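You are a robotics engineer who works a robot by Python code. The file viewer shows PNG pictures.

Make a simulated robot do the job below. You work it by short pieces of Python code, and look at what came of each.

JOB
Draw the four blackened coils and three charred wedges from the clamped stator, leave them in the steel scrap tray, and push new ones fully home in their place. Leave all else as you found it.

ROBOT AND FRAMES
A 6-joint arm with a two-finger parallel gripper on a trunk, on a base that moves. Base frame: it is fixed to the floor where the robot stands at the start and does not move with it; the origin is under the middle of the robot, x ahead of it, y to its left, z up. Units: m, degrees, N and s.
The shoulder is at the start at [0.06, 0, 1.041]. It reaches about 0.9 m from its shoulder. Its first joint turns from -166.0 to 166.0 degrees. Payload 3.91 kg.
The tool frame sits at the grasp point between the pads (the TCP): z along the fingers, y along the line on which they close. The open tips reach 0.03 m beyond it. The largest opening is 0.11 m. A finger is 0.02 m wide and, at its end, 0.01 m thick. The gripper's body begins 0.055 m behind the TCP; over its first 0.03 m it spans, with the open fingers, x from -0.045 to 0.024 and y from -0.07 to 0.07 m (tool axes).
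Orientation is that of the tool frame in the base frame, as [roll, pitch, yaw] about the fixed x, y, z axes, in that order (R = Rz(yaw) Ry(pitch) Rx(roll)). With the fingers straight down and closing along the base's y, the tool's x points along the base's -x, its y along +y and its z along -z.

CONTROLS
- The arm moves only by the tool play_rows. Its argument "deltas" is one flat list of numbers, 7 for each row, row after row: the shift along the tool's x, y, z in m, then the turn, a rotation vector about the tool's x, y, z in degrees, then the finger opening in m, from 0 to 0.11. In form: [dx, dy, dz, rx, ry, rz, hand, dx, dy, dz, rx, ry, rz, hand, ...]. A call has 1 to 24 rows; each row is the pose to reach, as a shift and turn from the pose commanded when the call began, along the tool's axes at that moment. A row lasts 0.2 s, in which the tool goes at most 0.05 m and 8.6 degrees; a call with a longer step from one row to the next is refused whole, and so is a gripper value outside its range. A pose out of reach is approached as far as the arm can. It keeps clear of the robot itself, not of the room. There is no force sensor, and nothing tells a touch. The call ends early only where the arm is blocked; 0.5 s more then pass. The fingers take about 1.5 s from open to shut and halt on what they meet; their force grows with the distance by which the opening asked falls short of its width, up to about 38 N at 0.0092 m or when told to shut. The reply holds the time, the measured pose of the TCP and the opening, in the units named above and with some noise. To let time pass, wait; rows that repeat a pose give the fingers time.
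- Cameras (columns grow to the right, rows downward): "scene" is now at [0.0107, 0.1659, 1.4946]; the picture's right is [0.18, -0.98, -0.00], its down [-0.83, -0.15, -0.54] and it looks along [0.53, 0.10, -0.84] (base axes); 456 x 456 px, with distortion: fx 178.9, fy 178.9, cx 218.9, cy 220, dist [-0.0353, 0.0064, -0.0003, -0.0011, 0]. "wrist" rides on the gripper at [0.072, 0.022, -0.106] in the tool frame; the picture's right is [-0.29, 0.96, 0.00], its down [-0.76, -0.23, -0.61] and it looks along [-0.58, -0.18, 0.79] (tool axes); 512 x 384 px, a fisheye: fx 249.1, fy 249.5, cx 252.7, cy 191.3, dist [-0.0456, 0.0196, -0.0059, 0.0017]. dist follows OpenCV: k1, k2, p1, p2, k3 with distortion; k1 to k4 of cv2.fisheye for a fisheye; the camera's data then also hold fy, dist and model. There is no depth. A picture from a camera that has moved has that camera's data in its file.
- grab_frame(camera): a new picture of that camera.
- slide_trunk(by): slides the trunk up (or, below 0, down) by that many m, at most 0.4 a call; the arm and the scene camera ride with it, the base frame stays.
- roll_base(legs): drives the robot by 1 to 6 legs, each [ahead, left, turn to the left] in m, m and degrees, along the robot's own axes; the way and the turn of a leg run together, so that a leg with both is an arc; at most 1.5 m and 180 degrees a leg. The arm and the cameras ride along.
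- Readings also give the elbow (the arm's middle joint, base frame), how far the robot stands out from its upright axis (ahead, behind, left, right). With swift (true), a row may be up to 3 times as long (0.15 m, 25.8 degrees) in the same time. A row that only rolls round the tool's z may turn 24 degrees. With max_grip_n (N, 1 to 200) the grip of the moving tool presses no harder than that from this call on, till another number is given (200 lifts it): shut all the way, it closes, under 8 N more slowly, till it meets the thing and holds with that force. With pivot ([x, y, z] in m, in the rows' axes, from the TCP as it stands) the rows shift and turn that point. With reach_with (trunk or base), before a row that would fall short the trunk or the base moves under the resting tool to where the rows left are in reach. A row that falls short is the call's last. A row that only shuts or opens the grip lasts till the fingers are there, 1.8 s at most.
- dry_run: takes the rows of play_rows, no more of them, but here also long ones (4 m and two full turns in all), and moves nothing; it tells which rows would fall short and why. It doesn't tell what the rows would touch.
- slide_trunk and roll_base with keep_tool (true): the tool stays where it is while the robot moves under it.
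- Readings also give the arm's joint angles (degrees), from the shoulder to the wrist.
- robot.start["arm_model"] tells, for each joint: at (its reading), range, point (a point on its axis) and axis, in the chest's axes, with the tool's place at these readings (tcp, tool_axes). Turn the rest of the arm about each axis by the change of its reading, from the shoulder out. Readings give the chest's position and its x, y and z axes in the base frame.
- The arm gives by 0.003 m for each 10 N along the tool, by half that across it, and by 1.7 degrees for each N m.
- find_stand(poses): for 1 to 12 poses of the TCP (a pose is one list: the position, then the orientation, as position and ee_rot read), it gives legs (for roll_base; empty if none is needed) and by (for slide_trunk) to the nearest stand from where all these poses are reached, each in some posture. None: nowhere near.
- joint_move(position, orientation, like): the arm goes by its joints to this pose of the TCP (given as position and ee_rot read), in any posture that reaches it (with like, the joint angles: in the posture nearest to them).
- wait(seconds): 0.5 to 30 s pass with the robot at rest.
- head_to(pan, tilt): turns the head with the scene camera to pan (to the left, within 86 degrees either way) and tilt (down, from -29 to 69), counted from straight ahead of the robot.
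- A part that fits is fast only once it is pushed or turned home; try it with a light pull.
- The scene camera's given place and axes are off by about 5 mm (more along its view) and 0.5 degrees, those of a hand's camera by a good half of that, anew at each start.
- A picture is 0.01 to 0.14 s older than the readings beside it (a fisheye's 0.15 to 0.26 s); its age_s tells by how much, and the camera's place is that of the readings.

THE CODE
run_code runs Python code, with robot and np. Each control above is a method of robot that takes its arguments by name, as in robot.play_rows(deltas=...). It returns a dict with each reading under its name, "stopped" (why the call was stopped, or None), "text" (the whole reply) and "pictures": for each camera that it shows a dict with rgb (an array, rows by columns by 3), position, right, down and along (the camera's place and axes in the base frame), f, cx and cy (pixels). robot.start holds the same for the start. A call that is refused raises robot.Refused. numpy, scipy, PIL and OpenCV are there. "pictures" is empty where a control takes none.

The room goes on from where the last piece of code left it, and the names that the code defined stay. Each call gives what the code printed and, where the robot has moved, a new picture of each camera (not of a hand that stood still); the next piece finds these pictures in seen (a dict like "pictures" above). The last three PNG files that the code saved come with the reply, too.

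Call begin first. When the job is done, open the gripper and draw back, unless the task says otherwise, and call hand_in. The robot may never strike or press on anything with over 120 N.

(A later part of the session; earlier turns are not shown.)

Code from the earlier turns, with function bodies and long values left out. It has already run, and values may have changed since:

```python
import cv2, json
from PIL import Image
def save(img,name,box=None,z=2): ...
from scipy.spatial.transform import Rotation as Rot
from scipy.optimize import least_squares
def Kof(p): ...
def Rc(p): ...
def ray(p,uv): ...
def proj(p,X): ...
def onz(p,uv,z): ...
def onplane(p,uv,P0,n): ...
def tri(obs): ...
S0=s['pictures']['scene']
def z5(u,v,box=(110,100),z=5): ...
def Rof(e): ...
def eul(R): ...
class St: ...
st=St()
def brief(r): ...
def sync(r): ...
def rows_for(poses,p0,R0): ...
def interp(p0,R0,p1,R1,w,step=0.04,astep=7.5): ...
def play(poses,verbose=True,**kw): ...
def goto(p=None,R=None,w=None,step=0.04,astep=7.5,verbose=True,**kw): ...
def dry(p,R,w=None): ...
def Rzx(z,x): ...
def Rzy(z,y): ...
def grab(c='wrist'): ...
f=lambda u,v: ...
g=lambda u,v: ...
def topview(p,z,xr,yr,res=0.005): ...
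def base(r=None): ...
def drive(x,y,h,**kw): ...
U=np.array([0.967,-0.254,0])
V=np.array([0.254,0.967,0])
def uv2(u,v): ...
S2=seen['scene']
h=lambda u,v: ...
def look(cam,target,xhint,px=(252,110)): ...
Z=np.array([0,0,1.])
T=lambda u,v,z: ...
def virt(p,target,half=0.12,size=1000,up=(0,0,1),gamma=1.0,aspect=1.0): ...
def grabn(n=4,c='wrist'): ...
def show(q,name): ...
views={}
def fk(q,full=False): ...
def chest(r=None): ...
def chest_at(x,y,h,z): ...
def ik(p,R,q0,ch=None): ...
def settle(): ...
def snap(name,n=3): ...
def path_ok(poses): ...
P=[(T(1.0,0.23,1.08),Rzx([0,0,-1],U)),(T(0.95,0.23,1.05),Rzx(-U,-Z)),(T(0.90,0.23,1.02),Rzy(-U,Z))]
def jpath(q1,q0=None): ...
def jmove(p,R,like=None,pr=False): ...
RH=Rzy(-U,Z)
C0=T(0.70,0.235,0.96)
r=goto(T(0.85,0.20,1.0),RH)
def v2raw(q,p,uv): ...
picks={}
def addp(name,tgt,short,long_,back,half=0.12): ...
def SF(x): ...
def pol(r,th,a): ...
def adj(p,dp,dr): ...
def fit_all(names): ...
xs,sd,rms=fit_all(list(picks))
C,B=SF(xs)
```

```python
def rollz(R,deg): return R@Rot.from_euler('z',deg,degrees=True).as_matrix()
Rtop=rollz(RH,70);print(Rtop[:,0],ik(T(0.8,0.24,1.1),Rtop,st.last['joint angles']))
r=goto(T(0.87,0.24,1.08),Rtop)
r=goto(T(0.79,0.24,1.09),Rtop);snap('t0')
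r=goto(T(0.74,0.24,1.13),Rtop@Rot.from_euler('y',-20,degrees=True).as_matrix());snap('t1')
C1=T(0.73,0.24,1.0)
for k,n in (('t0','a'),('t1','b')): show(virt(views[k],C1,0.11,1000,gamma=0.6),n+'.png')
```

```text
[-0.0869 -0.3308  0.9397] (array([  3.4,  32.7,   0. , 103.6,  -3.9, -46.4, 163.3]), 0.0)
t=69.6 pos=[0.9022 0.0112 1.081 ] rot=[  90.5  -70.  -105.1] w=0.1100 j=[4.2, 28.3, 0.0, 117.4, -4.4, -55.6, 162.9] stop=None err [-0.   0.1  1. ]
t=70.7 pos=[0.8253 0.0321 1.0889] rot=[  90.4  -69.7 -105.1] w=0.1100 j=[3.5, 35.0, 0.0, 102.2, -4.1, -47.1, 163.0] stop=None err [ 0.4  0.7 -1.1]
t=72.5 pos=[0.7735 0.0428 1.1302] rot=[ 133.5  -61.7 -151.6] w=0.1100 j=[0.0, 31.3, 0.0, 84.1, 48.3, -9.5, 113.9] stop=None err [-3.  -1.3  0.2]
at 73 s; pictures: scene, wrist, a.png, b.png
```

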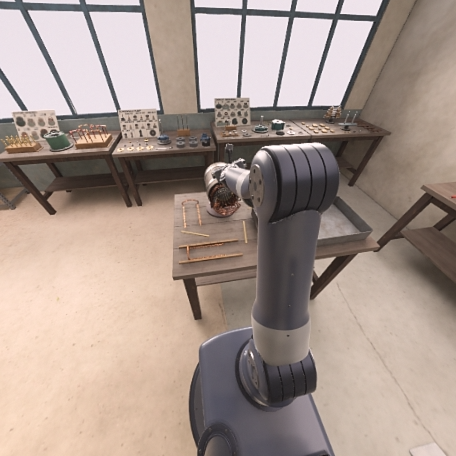

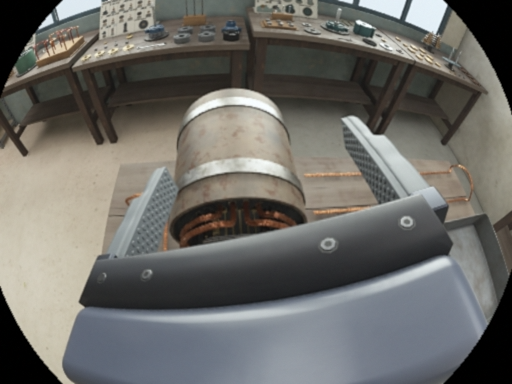

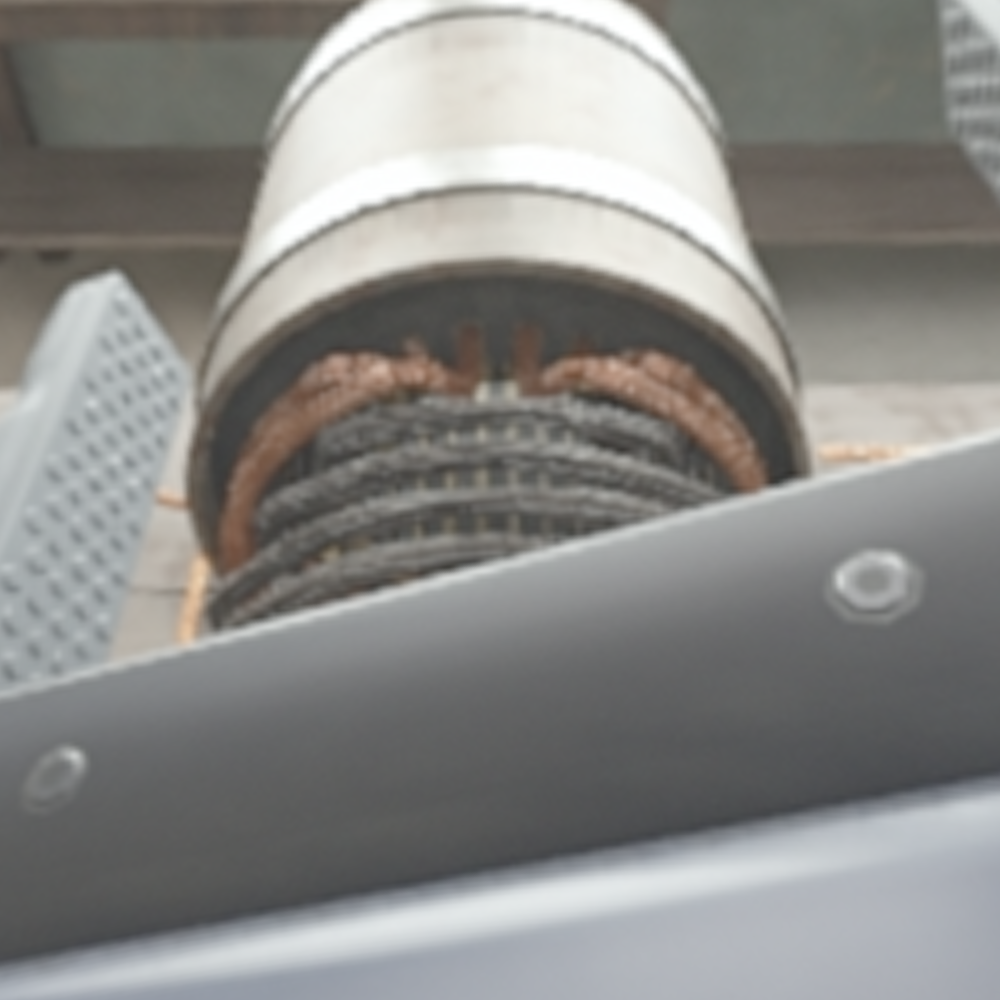

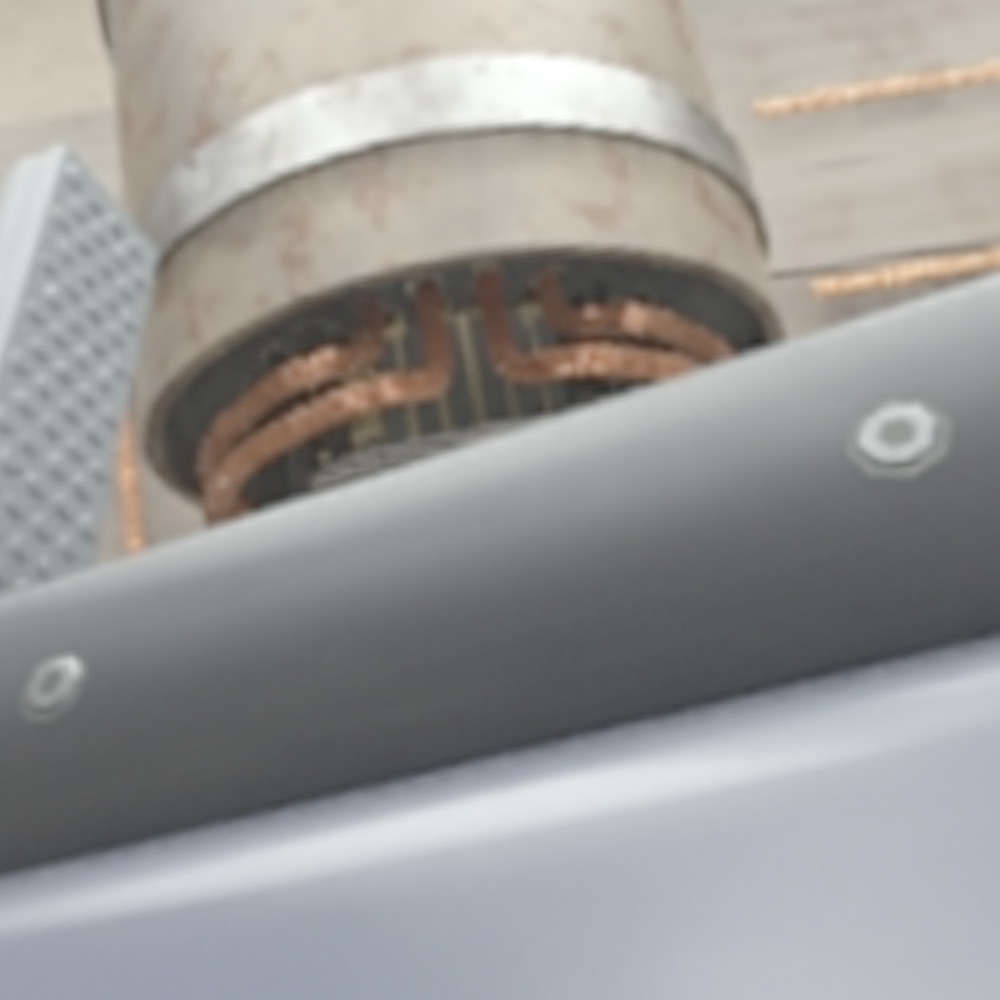

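```python
Rtop2=Rtop@Rot.from_euler('y',-12,degrees=True).as_matrix()
r=goto(T(0.81,0.24,1.09),Rtop2);snap('t2')
r=goto(T(0.87,0.24,1.05),RH)
Rs=Rot.from_euler('z',-20,degrees=True).as_matrix()@RH
print(Rs[:,2]@U,Rs[:,2]@V,ik(T(0.81,0.17,1.0),Rs,st.last['joint angles']))
r=goto(T(0.83,0.16,1.03),Rs);snap('s0')
for k,n in (('t2','a'),('s0','b')): show(virt(views[k],C1,0.11,1000,gamma=0.6),n+'.png')
```

```text
t=74.6 pos=[0.8431 0.0271 1.0889] rot=[ 119.8  -67.  -136.6] w=0.1100 j=[1.3, 28.3, 0.0, 103.9, 6.2, -31.1, 155.7] stop=None err [-1.1  0.8 -1.1]
t=77.6 pos=[0.903  0.0107 1.0491] rot=[  90.    -0.1 -104.9] w=0.1100 j=[3.9, 34.2, 0.0, 118.0, -3.7, -62.2, 92.4] stop=None err [ 0.8 -0.4 -0.9]
-0.93950701316274 0.34195258767558245 (array([-17.1,  48.7,   0. ,  99.9,  42.2, -65.5,  70.1]), 0.0)
t=78.8 pos=[ 0.8441 -0.0545  1.0271] rot=[  90.    -0.1 -124.9] w=0.1100 j=[-19.2, 43.2, 0.0, 103.8, 45.0, -65.2, 68.0] stop=None err [ 0.9  1.6 -2.9]
at 79 s; pictures: scene, wrist, a.png, b.png
```

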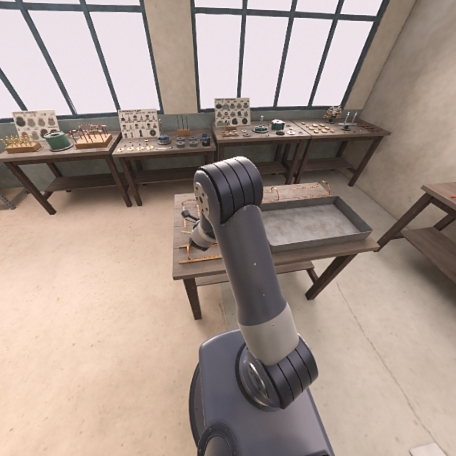

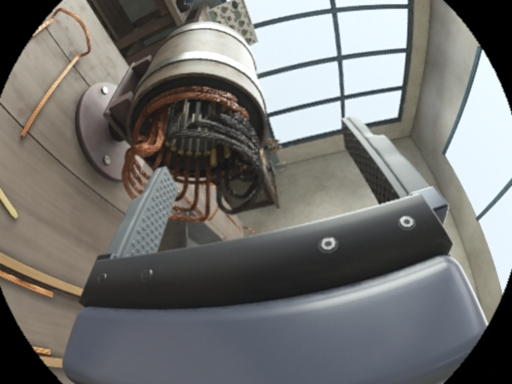

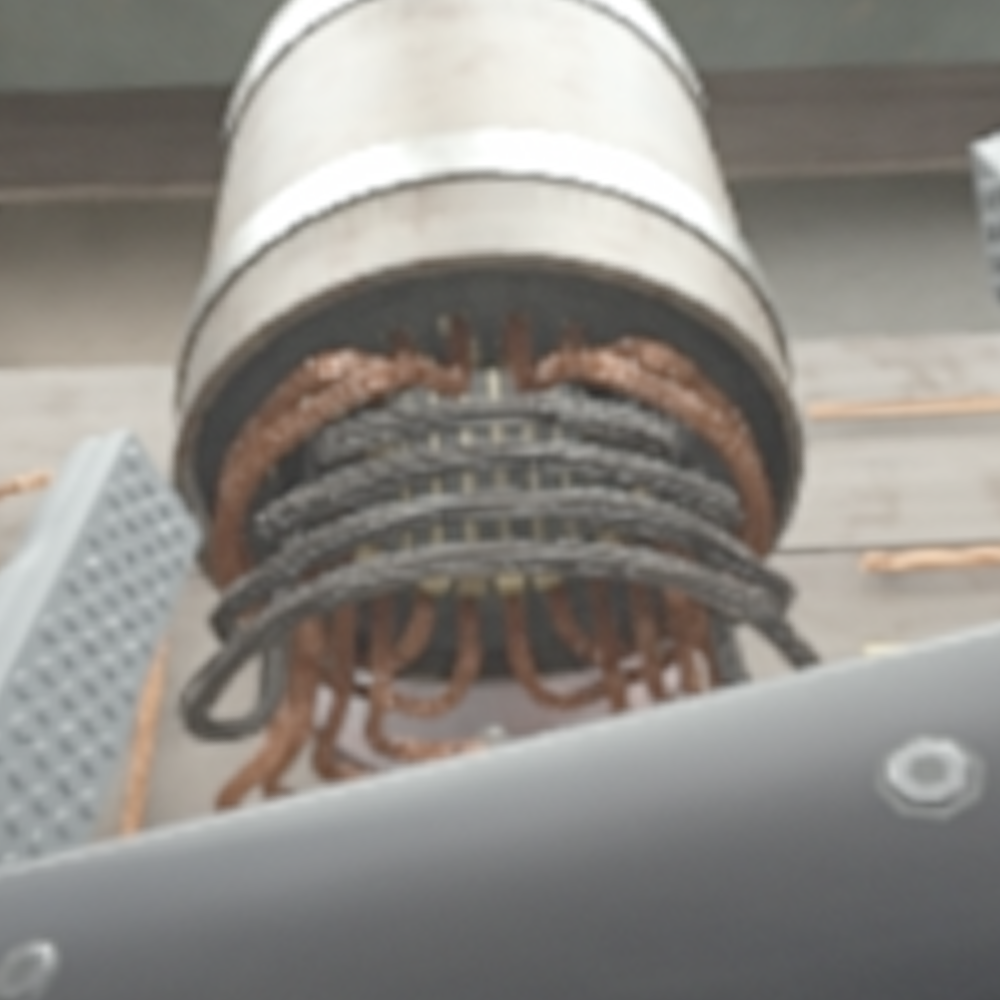

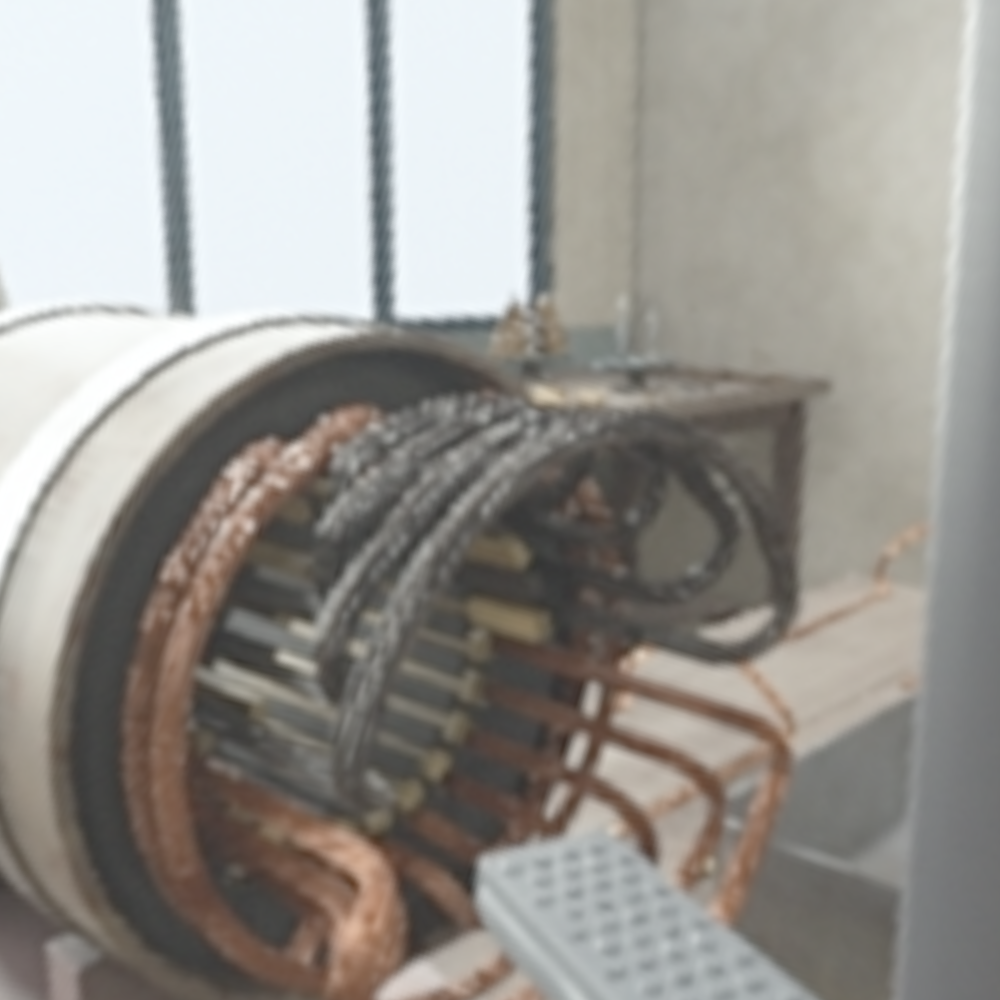

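```python
HE=xs[10:16].copy()
def cal(p): return adj(p,HE[:3],HE[3:])
def vpicks(name,tgt,half,pts):
    p=views[name];q=virt(p,tgt,half,1000);return [(name,v2raw(q,p,v)) for v in pts]
def curve_res(curve,obs):
    out=[]
    for n,uv in obs:
        c=proj(cal(views[n]),curve);i=np.argmin(np.linalg.norm(c-uv,axis=1));i=min(max(i,1),len(c)-2)
        t=c[i+1]-c[i-1];t/=np.linalg.norm(t);d=uv-c[i];out.append(t[0]*d[1]-t[1]*d[0])
    return np.array(out)
def arc(x): 
    return np.array([C+B@(pol(x[0],th,x[1])+[x[3] if len(x)>3 else 0,x[2],0]) for th in np.linspace(-85,85,171)])
o4=vpicks('t2',C1,0.11,[(300,597),(400,563),(500,553),(600,560),(700,587),(770,628)])+vpicks('s0',C1,0.11,[(352,760),(372,680),(410,590),(470,505),(540,450),(620,425),(700,450),(760,520),(785,590)])+vpicks('g2',C0,0.12,[(285,540),(320,450),(500,290),(650,248),(760,272),(860,345),(915,450)])+vpicks('f1',T(0.72,0.23,0.97),0.12,[(205,415),(560,217),(800,325)])
o=least_squares(lambda x:curve_res(arc(x),o4),[0.075,0.08,0,0],x_scale=0.001,diff_step=1e-3);print(o.x,o.fun)
h4=o.x
for pts in ([(300,552),(400,512),(500,500),(600,508),(700,537)],[(300,500),(400,465),(500,450),(600,458),(700,487)],[(350,430),(420,409),(500,405),(580,410),(650,432)]):
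    ob=vpicks('t2',C1,0.11,pts)
    o=least_squares(lambda x:curve_res(arc([h4[0],x[0],h4[2],h4[3]]),ob),[0.05],x_scale=0.001);print(o.x,o.fun)
def overlay(name,tgt,half,curves,fn,gamma=0.6,size=1000,pts=()):
    p=cal(views[name]) if isinstance(name,str) else name;q=virt(p,tgt,half,size,gamma=gamma);im=q['rgb'].copy()
    for c in curves: cv2.polylines(im,[np.round(proj(q,c)*16).astype(np.int32)],False,(0,255,0),1,cv2.LINE_AA,4)
    for P in pts: cv2.drawMarker(im,tuple(int(round(v)) for v in proj(q,P)),(255,0,255),cv2.MARKER_CROSS,12,1)
    if fn: Image.fromarray(im).save(fn)
    return im,q
ring=[C+B@pol(xs[6],7.5+15*k,0) for k in range(24)]
overlay('s0',C1,0.11,[arc(h4)],'a.png',pts=ring);overlay('t2',C1,0.11,[arc(h4)],'b.png',pts=ring);
```

```text
[ 0.0701  0.0785 -0.0006 -0.0008] [-1.3277 -1.5258 -0.8772 -0.2164  0.243   0.2004  1.6545  0.8274 -0.1289
 -0.5818 -0.014   0.8103  1.9771  0.8807 -0.3278 -0.197  -0.6223  1.8566
  0.6653  0.4906 -0.5249 -1.0069 -0.7398 -1.6467 -0.2759]
[0.0647] [ 0.3948 -0.445  -0.2145  0.2522  0.0984]
[0.0508] [-0.0963  0.5397  0.1218  0.1597 -0.9745]
[0.0374] [-0.4447 -0.6414  0.3136  0.1238  0.7315]
at 79 s; pictures: a.png, b.png
```

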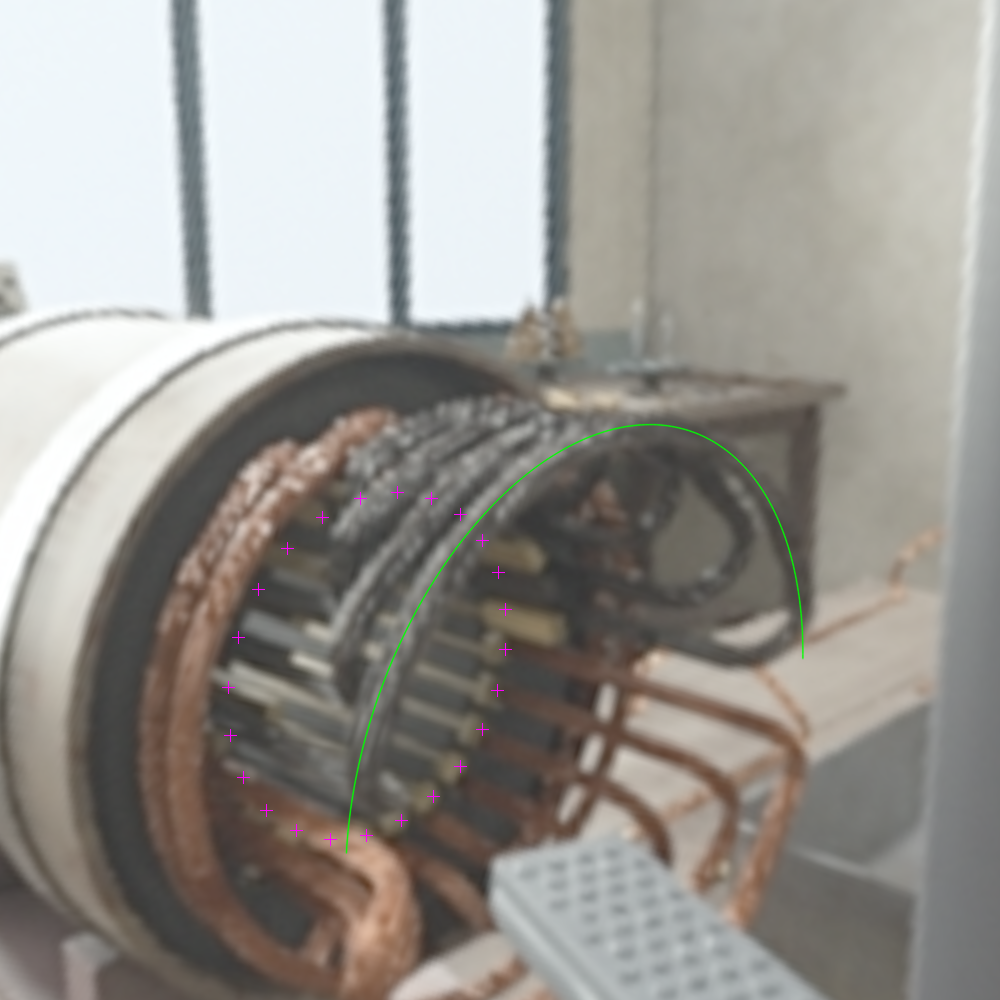

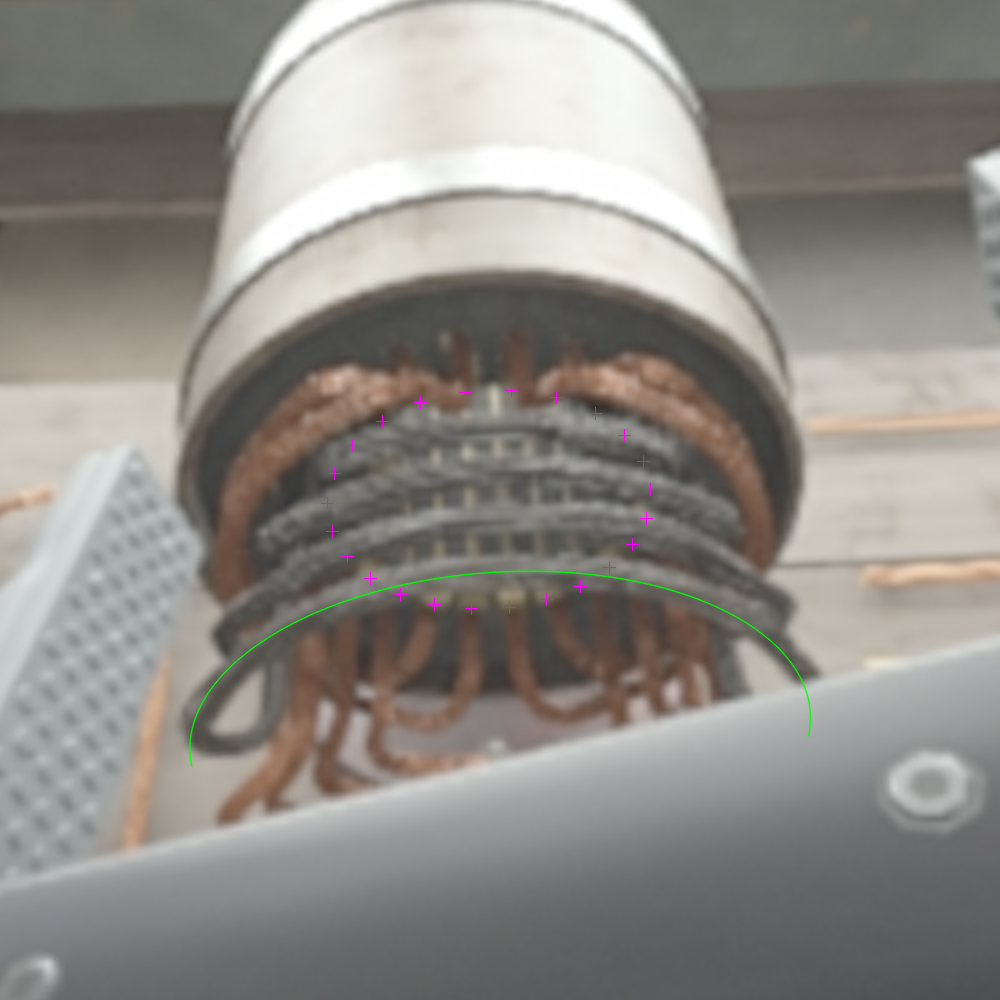

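```python
r=goto(T(0.92,0.24,1.03),RH)
def toolcam(p,he=None):
    q=dict(p);q['position']=CAMP0.copy();q['right'],q['down'],q['along']=CAMR0.T
    return q if he is None else adj(q,he[:3],he[3:])
# mean nominal hand-eye from all snaps
L=[v for v in views.values() if 'rp' in v]
CAMP0=np.mean([v['rR'].T@(v['position']-v['rp']) for v in L],0);CAMR0=Rot.from_matrix([v['rR'].T@Rc(v) for v in L]).mean().as_matrix()
print(CAMP0,np.std([v['rR'].T@(v['position']-v['rp']) for v in L],0),CAMR0)
def grip(w,n=1,**kw):
    r=play([(st.p,st.R,w)]*n,verbose=False,**kw);print('width',r['width']);return r
fim=[]
for w in (0.11,0.05,0.008):
    grip(w);q=snap('w%d'%(w*1000));tc=toolcam(q)
    im=cv2.resize(np.clip(q['rgb'],0,255).astype(np.uint8),None,fx=4,fy=4,interpolation=cv2.INTER_CUBIC)
    for sy in(-1,1):
        for sx in(-1,1):
            for dy in (0,0.01):
                u=(proj(tc,[sx*0.01,sy*(q['w']/2+dy),0.03])+.5)*4-.5;cv2.drawMarker(im,(int(u[0]),int(u[1])),(255,0,255),cv2.MARKER_CROSS,10,1)
    fim.append(im[400:950,400:1700])
Image.fromarray(np.vstack(fim[:2])).save('a.png');Image.fromarray(fim[2]).save('b.png')
```

```text
t=80.6 pos=[ 0.9508 -0.0025  1.0304] rot=[  90.3    0.  -105.1] w=0.1100 j=[4.2, 34.6, 0.0, 126.7, -3.6, -71.1, 91.7] stop=None err [ 0.2 -0.9  0.4]
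[ 0.0717  0.0224 -0.1078] [0.001  0.0005 0.0006] [[-0.2901 -0.7595 -0.5822]
 [ 0.957  -0.2307 -0.176 ]
 [-0.0006 -0.6083  0.7937]]
width 0.11
width 0.0504
width 0.0079
at 85 s; pictures: scene, wrist, a.png, b.png
```

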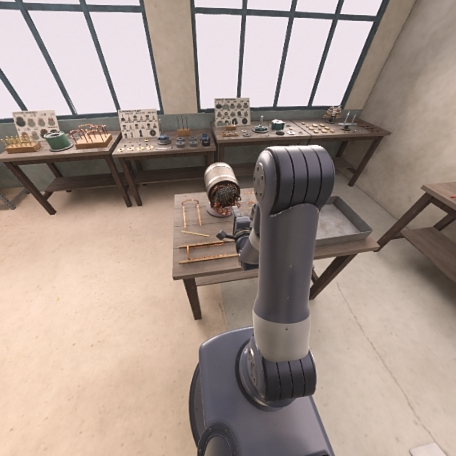

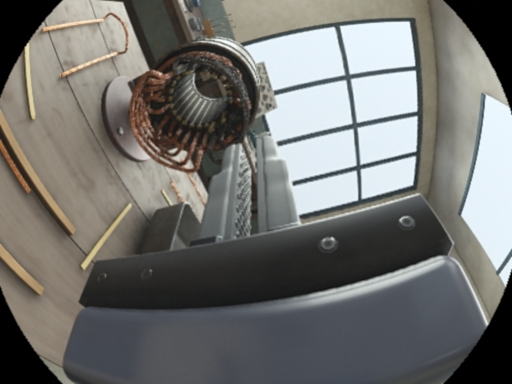

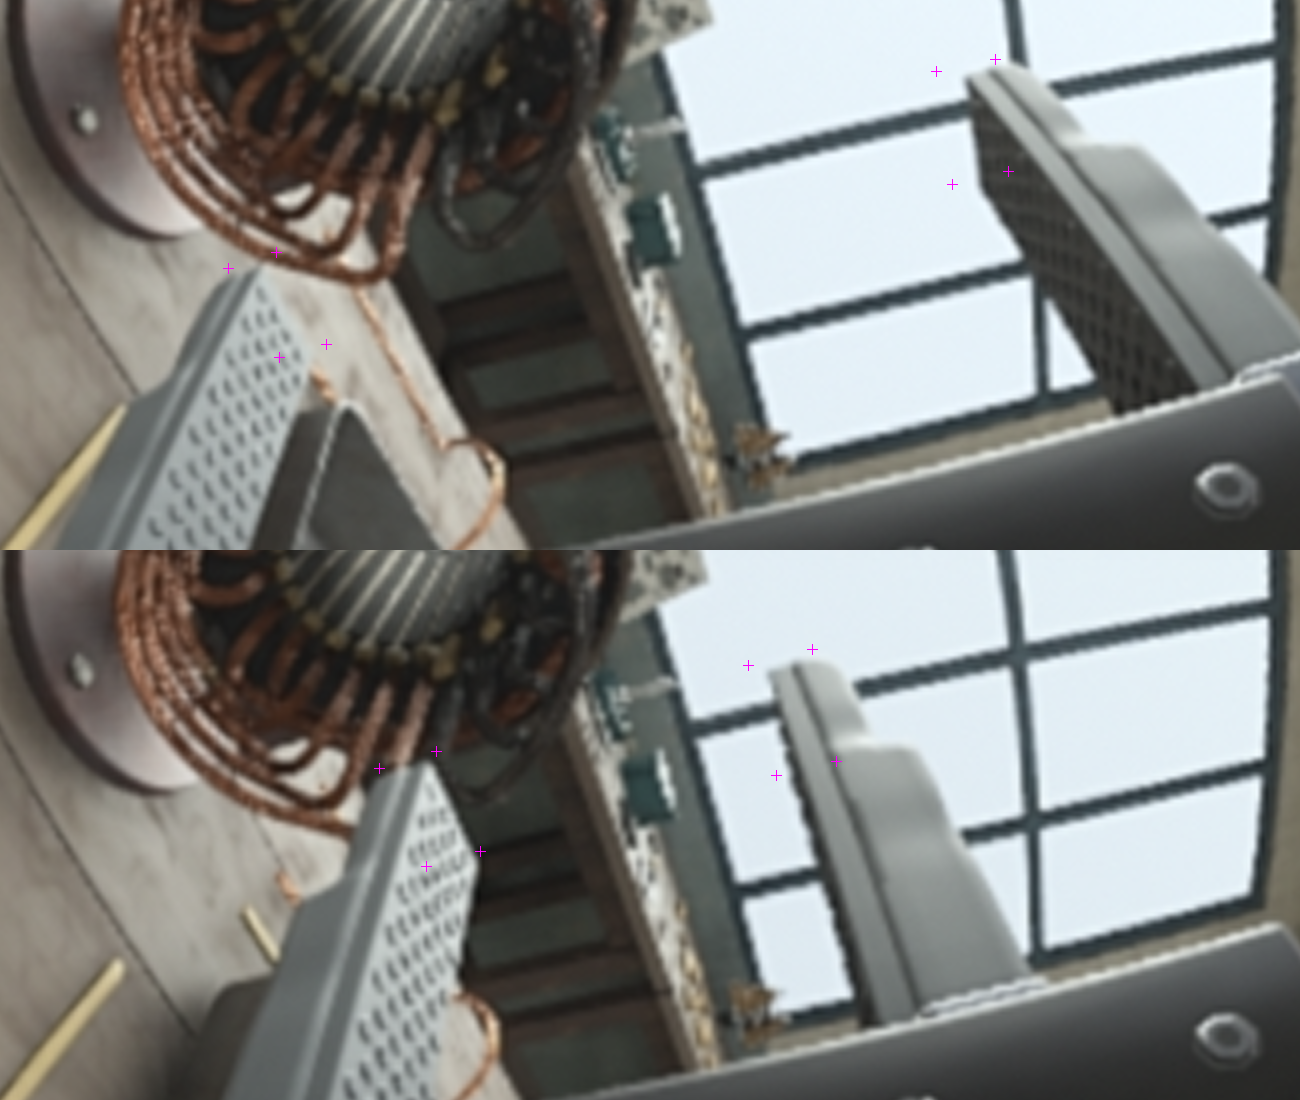

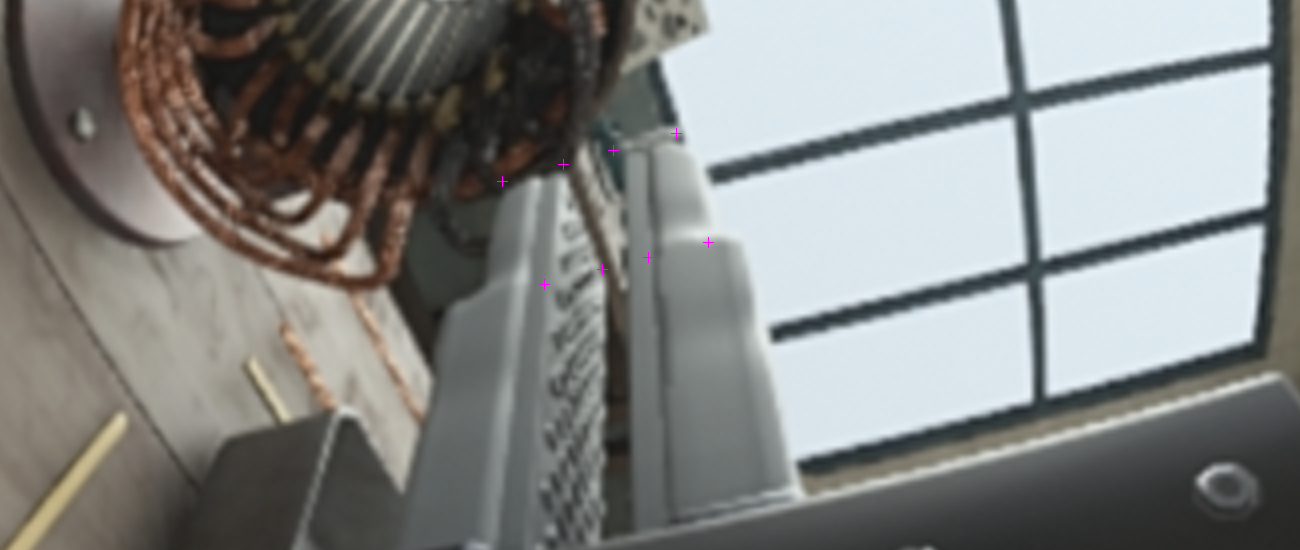

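```python
c4=lambda u,v:((u+400+.5)/4-.5,(v+400+.5)/4-.5)
fo=[(0.11,-1,1,c4(262,265)),(0.11,-1,-1,c4(312,358)),(0.11,1,1,c4(965,77)),(0.11,1,-1,c4(981,190)),(0.0504,-1,1,c4(428,210)),(0.0504,-1,-1,c4(478,310)),(0.0504,1,1,c4(767,122)),(0.0079,-1,1,c4(558,176)),(0.0079,1,1,c4(626,148))]
tc=toolcam(views['w8'])
def res(x): return np.concatenate([proj(tc,[x[0]+sx*x[3],x[1]+sy*(w/2+x[4]),x[2]])-uv for w,sy,sx,uv in fo])
o=least_squares(res,[0,0,0.03,0.01,0]);print(o.x,o.fun)
def addp2(name,tgt,half,short,long_,back=()):
    p=views[name];pc=cal(p);q=virt(pc,tgt,half,1000)
    picks[name]=dict(short={k:v2raw(q,pc,v) for k,v in short.items()},long={k:v2raw(q,pc,v) for k,v in long_.items()},back=[v2raw(q,pc,v) for v in back])
addp2('s0',C1,0.11,{97.5:(497,648),112.5:(489,688),127.5:(474,728),142.5:(452,767),157.5:(424,797),172.5:(395,822)},{52.5:(535,556),82.5:(560,628)})
addp2('t2',C1,0.11,{172.5:(511,599),187.5:(472,599),157.5:(546,593),202.5:(436,594)},{})
xs,sd,rms=fit_all(list(picks))
print(xs[:16],sd[:16],rms);C,B=SF(xs);print(C@U,C@V,C[2],np.degrees(xs[3:6]));print(xs[16:].reshape(-1,6))
HE=xs[10:16].copy();print('cam offset in tool',CAMR0@HE[:3],np.degrees(CAMR0@HE[3:]))
o=least_squares(lambda x:curve_res(arc(x),o4),[0.075,0.08,0,0],x_scale=0.001,diff_step=1e-3);print(o.x,o.fun);h4=o.x
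tc=toolcam(views['w8'],HE);o=least_squares(res,[0,0,0.03,0.01,0]);print(o.x)
print((C+B@pol(h4[0],0,h4[1]))@np.array([U,V,Z]).T)
```

```text
[0.0021 0.0015 0.023  0.0098 0.0011] [ 0.0353 -0.1463  0.4947 -0.1942 -0.1997 -0.7907 -0.4876 -0.4092 -0.099
  0.4749 -1.0492  0.9237  0.4906 -0.8854  0.683  -0.7219  0.1396  1.7618]
[ 0.7223  0.0585  0.951   0.0115 -0.0107  0.0014  0.0449  0.0216  0.0403
 -0.1402 -0.0007  0.0015  0.002  -0.0038  0.0029  0.001 ] [0.0032 0.0011 0.0012 0.0038 0.0032 0.0055 0.0005 0.0009 0.0006 0.0033
 0.0012 0.002  0.0029 0.0037 0.0037 0.0043] 0.7934295012404472
0.6835990002080536 0.23998253585586643 0.9510032252030378 [ 0.661  -0.6125  0.0783]
[[-0.0003  0.0002 -0.0003  0.002   0.0003  0.0015]
 [ 0.0003 -0.0002 -0.0004 -0.0008 -0.0009 -0.0001]
 [ 0.0002  0.0004 -0.0001 -0.0015  0.0007  0.0001]
 [-0.0003 -0.0006  0.0019  0.0009  0.0006 -0.0006]
 [ 0.0001 -0.      0.0001 -0.0003  0.0002 -0.0001]
 [-0.0001  0.0004 -0.0001 -0.0008 -0.0003 -0.0003]]
cam offset in tool [-0.0021 -0.0014  0.0007] [-0.0972 -0.2548 -0.0545]
[ 0.07    0.0813 -0.0002 -0.001 ] [-1.339  -1.5559 -0.9201 -0.2674  0.187   0.1402  1.8597  1.0011  0.0013
 -0.5093 -0.0136  0.7155  1.7931  0.6899 -0.5043 -0.3799 -0.8036  1.7205
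  0.5892  0.4647 -0.5073 -0.9709 -0.7428 -1.3094  0.0274]
[-0.0006  0.0005  0.0235  0.0098  0.0011]
[0.7657 0.239  1.0201]
at 85 s; pictures: none, as the robot has not moved
```

```python
TIP=0.0235
B=SF(np.r_[xs[:3],0.004,xs[4],0.0])[1]
SR,SU,SA=B.T
def S(x,y,a): return C+B@np.array([x,y,a])
def Sinv(P): return B.T@(np.array(P)-C)
def Rpitch(phi,flip=False):
    c,s_=np.cos(np.radians(phi)),np.sin(np.radians(phi))
    z=-SA*c-SU*s_;y=-SA*s_+SU*c
    return Rzy(z,-y if flip else y)
def tool_from_cam(p):
    R=Rc(p)@CAMR0.T;return p['position']-R@CAMP0,R
def resync(name='tmp'):
    q=snap(name,2);pc,Rcam=tool_from_cam(q)
    st.p=(pc+q['rp'])/2;st.R=Rot.from_matrix([Rcam,q['rR']]).mean().as_matrix();return q
def servo(p,R=None,w=None,name='tmp',tol=0.0008,**kw):
    R=st.R if R is None else R
    r=goto(p,R,w,verbose=False,**kw)
    if not st.ok: return r
    q=resync(name);e=np.array(p)-st.p;er=np.degrees(Rot.from_matrix(st.R.T@R).magnitude())
    if np.linalg.norm(e)>tol or er>0.25:
        goto(p,R,verbose=False);q=snap(name,2)
    else: st.p=np.array(p,float);st.R=R
    print('servo: first err',np.round(B.T@e*1000,1),round(er,2),'now S',np.round(Sinv(q['rp'])*1000,1),'cam',np.round(Sinv(tool_from_cam(q)[0])*1000,1),'j',q['q'],'w',q['w'])
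    return q
HA=[0.040,0.0537,0.0675,0.0813]
def headarc(a,th=80,r=0.07): return np.array([C+B@pol(r,t,a) for t in np.linspace(-th,th,81)])
def ringpts(): return [C+B@pol(xs[6],7.5+15*k,0) for k in range(24)]
def fingers(q):
    P,R=tool_from_cam(q);out=[]
    for sy in(-1,1):
        y=sy*(q['w']/2+0.001);out.append(np.array([P+R@np.array(v) for v in [(-.01,y,0),(-.01,y,TIP),(.01,y,TIP),(.01,y,0)]]))
    return out
R0=Rpitch(0)
q=servo(S(-0.0005,0.0695,HA[3]+TIP+0.012),R0,0.03,'p0')
overlay('p0',S(0,0.04,0.06),0.07,[headarc(HA[3]),headarc(HA[2],65)]+fingers(q),'a.png',pts=ringpts());
```

```text
servo: first err [ 1.2 -0.7  2.4] 0.27 now S [ -3.8  68.3 117.7] cam [ -2.9  69.2 116.6] j [2.3, 44.3, 0.0, 104.9, -0.8, -59.5, 91.2] w 0.0294
at 88 s; pictures: scene, wrist, a.png
```

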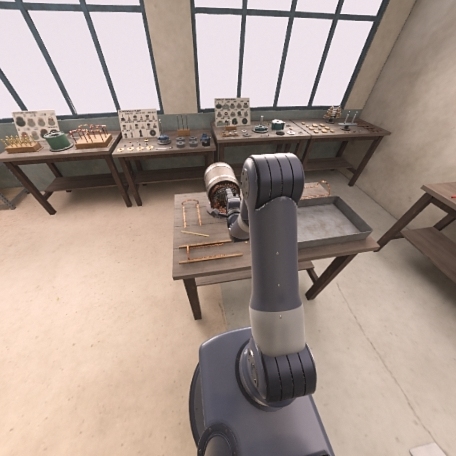

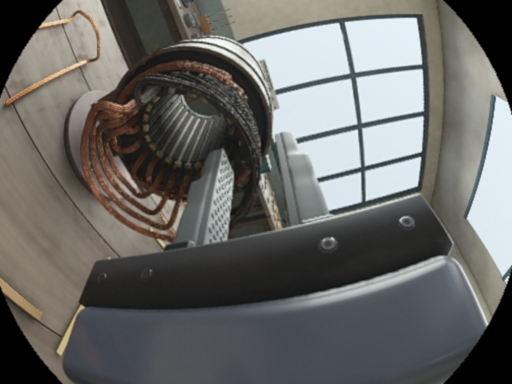

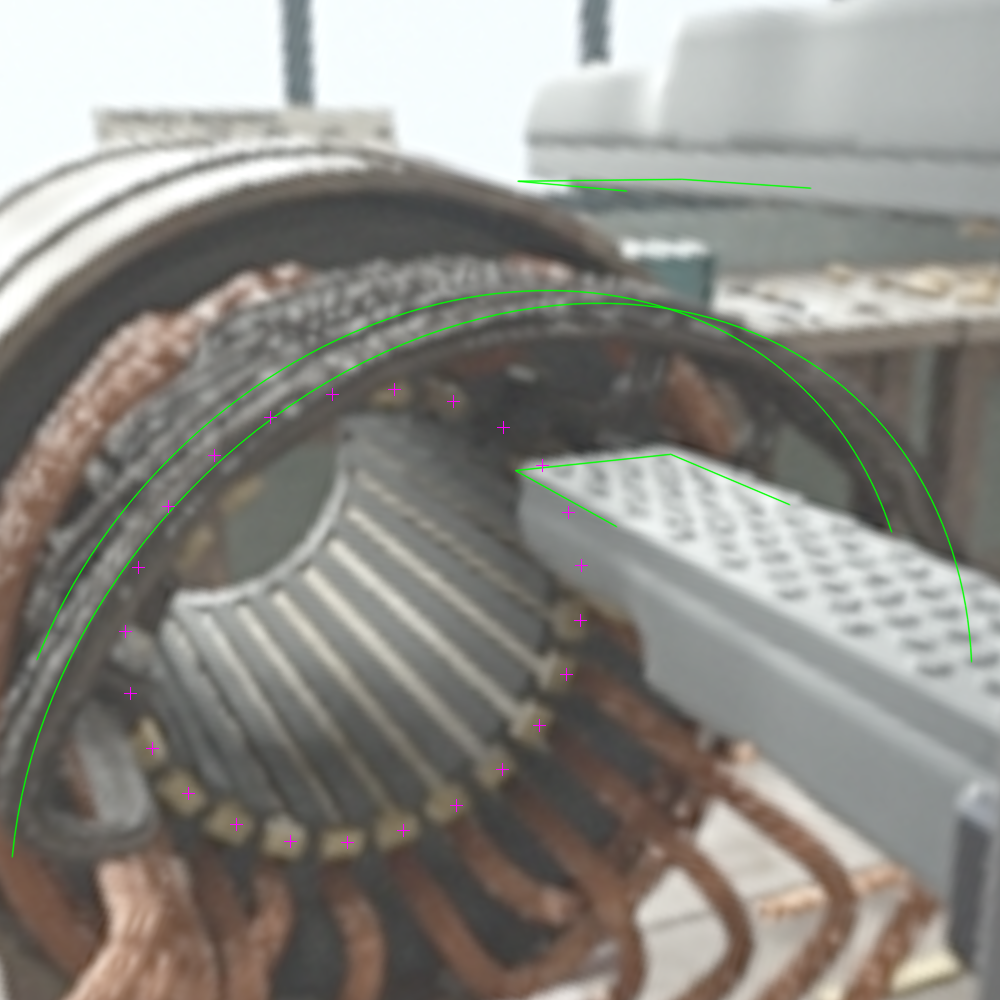

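```python
def rel(dx=0,dy=0,da=0,w=None,step=0.01,name='tmp',R=None,**kw):
    r=goto(st.p+B@np.array([dx,dy,da]),R,w,step=step,verbose=False,**kw);q=snap(name,2)
    print('cmd',np.round(Sinv(st.p)*1000,1),'read',np.round(Sinv(q['rp'])*1000,1),'cam',np.round(Sinv(tool_from_cam(q)[0])*1000,1),'rot',np.round(B.T@Rot.from_matrix(q['rR']@st.R.T).as_rotvec(degrees=True),2),'w',q['w'],'j',q['q']);return q
q=rel(0.002,0,-0.019,name='p1')
overlay('p1',S(0,0.05,0.07),0.06,[headarc(HA[3]),headarc(HA[2],65)]+fingers(q),'a.png',pts=ringpts());
```

```text
cmd [ 1.5 69.5 97.8] read [ 1.  68.8 97.9] cam [ 0.9 67.8 99.7] rot [-0.03 -0.27 -0.3 ] w 0.0294 j [2.7, 45.8, 0.0, 101.4, -1.3, -57.4, 91.5]
at 89 s; pictures: scene, wrist, a.png
```

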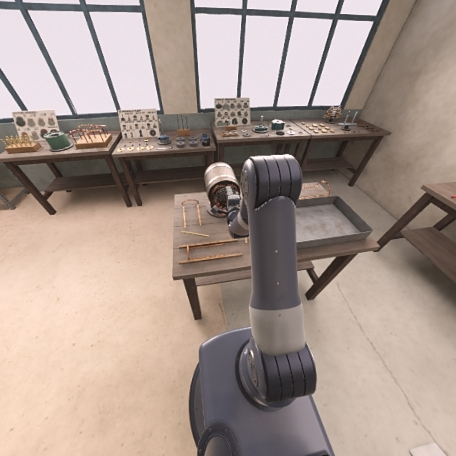

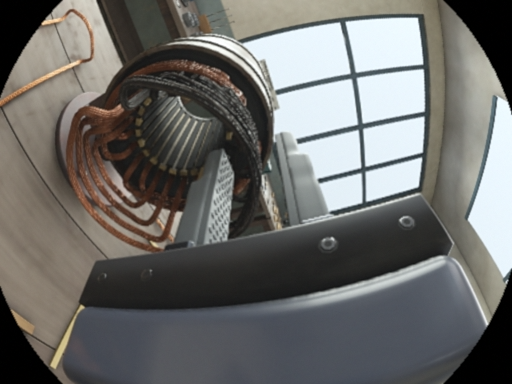

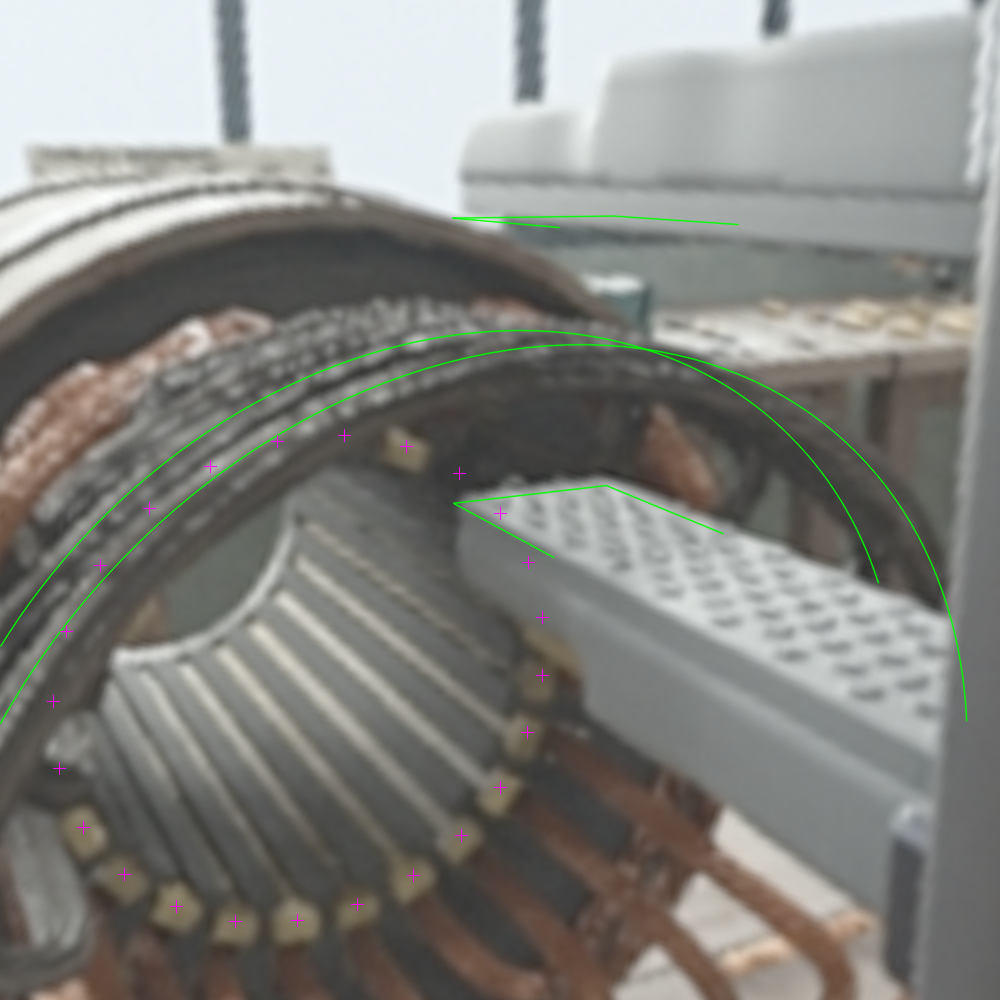

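```python
q=rel(0,-0.0007,-0.001)
grip(0.0,2);q=rel(name='p2')
overlay('p2',S(0,0.05,0.07),0.06,[headarc(HA[3]),headarc(HA[2],65)]+fingers(q),'a.png',pts=ringpts());
q=rel(0,0,0.03,step=0.005,name='p3')
overlay('p3',S(0,0.03,0.07),0.09,[headarc(HA[3]+0.03),headarc(HA[2],65)]+fingers(q),'b.png',pts=ringpts());
```

```text
cmd [ 1.5 68.8 96.8] read [ 0.6 67.9 98.6] cam [ 1.6 66.2 98.2] rot [-0.03 -0.27 -0.3 ] w 0.0294 j [2.7, 46.1, 0.0, 101.1, -1.4, -57.4, 91.6]
width 0.0067
cmd [ 1.5 68.8 96.8] read [ 2.3 67.1 99.1] cam [ 1.8 66.  98.5] rot [-0.23 -0.37 -0.6 ] w 0.0069 j [2.8, 45.9, 0.0, 101.3, -1.4, -57.3, 92.1]
cmd [  1.5  68.8 126.8] read [  2.2  66.3 129.2] cam [  1.2  65.7 128.6] rot [-0.03 -0.57 -0.6 ] w 0.0069 j [2.9, 43.9, 0.0, 107.1, -1.3, -61.1, 91.8]
at 94 s; pictures: scene, wrist, a.png, b.png
```

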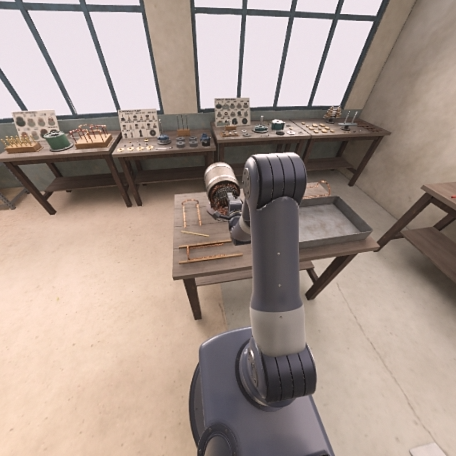

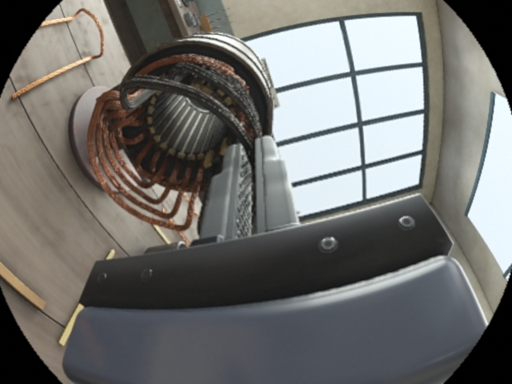

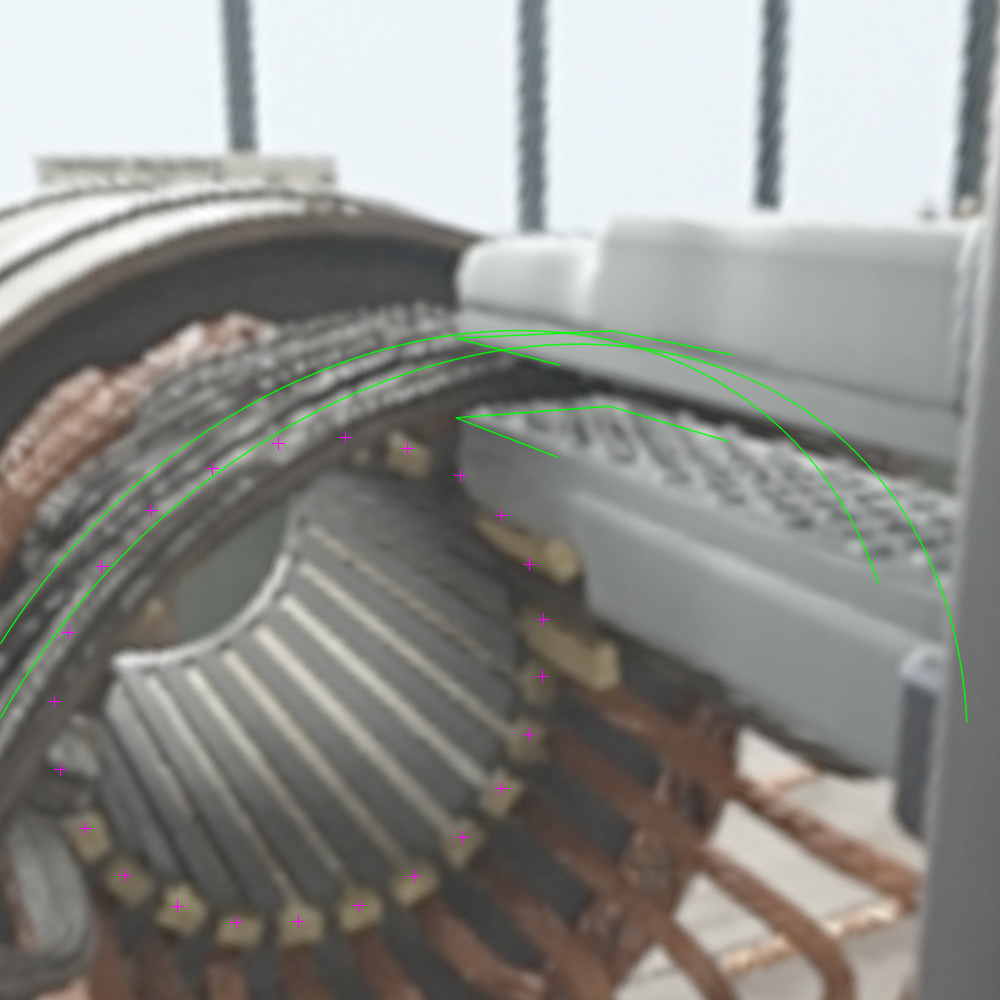

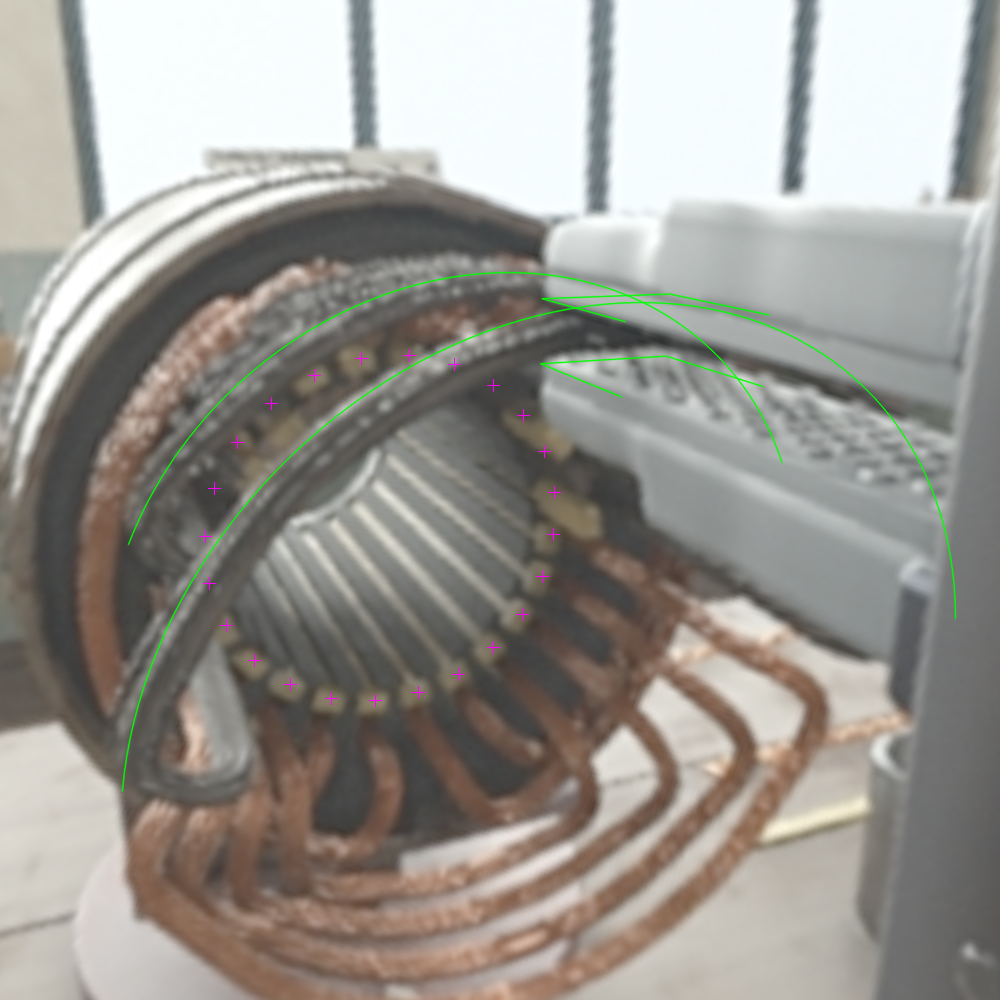

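```python
UVZ=np.array([U/np.linalg.norm(U),V/np.linalg.norm(V),Z])
for a_,b_ in [((332,90),(585,20)),((203,203),(350,95)),((715,188),(718,240))]:
    X,e=tri([(S0,z5(*a_)),(S2,h(*b_))]);print(UVZ@X,e)
print(UVZ@onz(S0,z5(622,340),0.83))
q=rel(0,0,0.05,step=0.01,name='p4')
q=rel(0,0,0.04,step=0.01,name='p5')
overlay('p5',S(0,0.03,0.07),0.11,[],'a.png',pts=ringpts());
q=rel(0,0,0.03,step=0.01,name='p6')
overlay('p6',S(0,0.03,0.07),0.11,[],'b.png',pts=ringpts());
```

```text
[0.9614 0.9551 0.8549] [array([0. , 0.1]), array([-0. , -0.1])]
[0.6663 0.9429 0.8608] [array([0.3, 0.6]), array([-0.1, -0.5])]
[0.9617 0.4041 0.8547] [array([0.2, 0.7]), array([-0.1, -0.8])]
[0.6936 0.4149 0.83  ]
cmd [  1.5  68.8 176.8] read [  1.2  69.6 177. ] cam [  1.3  68.3 175.1] rot [-0.43 -0.57 -0.5 ] w 0.0069 j [3.0, 40.3, 0.0, 116.0, -1.4, -66.2, 91.7]
cmd [  1.5  68.8 216.8] read [  1.5  67.4 219.4] cam [  2.5  67.2 218.4] rot [-0.03 -0.27 -0.5 ] w 0.0068 j [3.7, 38.3, 0.0, 123.6, -2.3, -72.1, 91.8]
cmd [  1.5  68.8 246.8] read [  1.3  69.  248.7] cam [  0.1  67.2 248.1] rot [-0.23 -0.47 -0.2 ] w 0.0068 j [3.6, 36.6, 0.0, 128.8, -2.0, -75.5, 91.2]
at 99 s; pictures: scene, wrist, a.png, b.png
```

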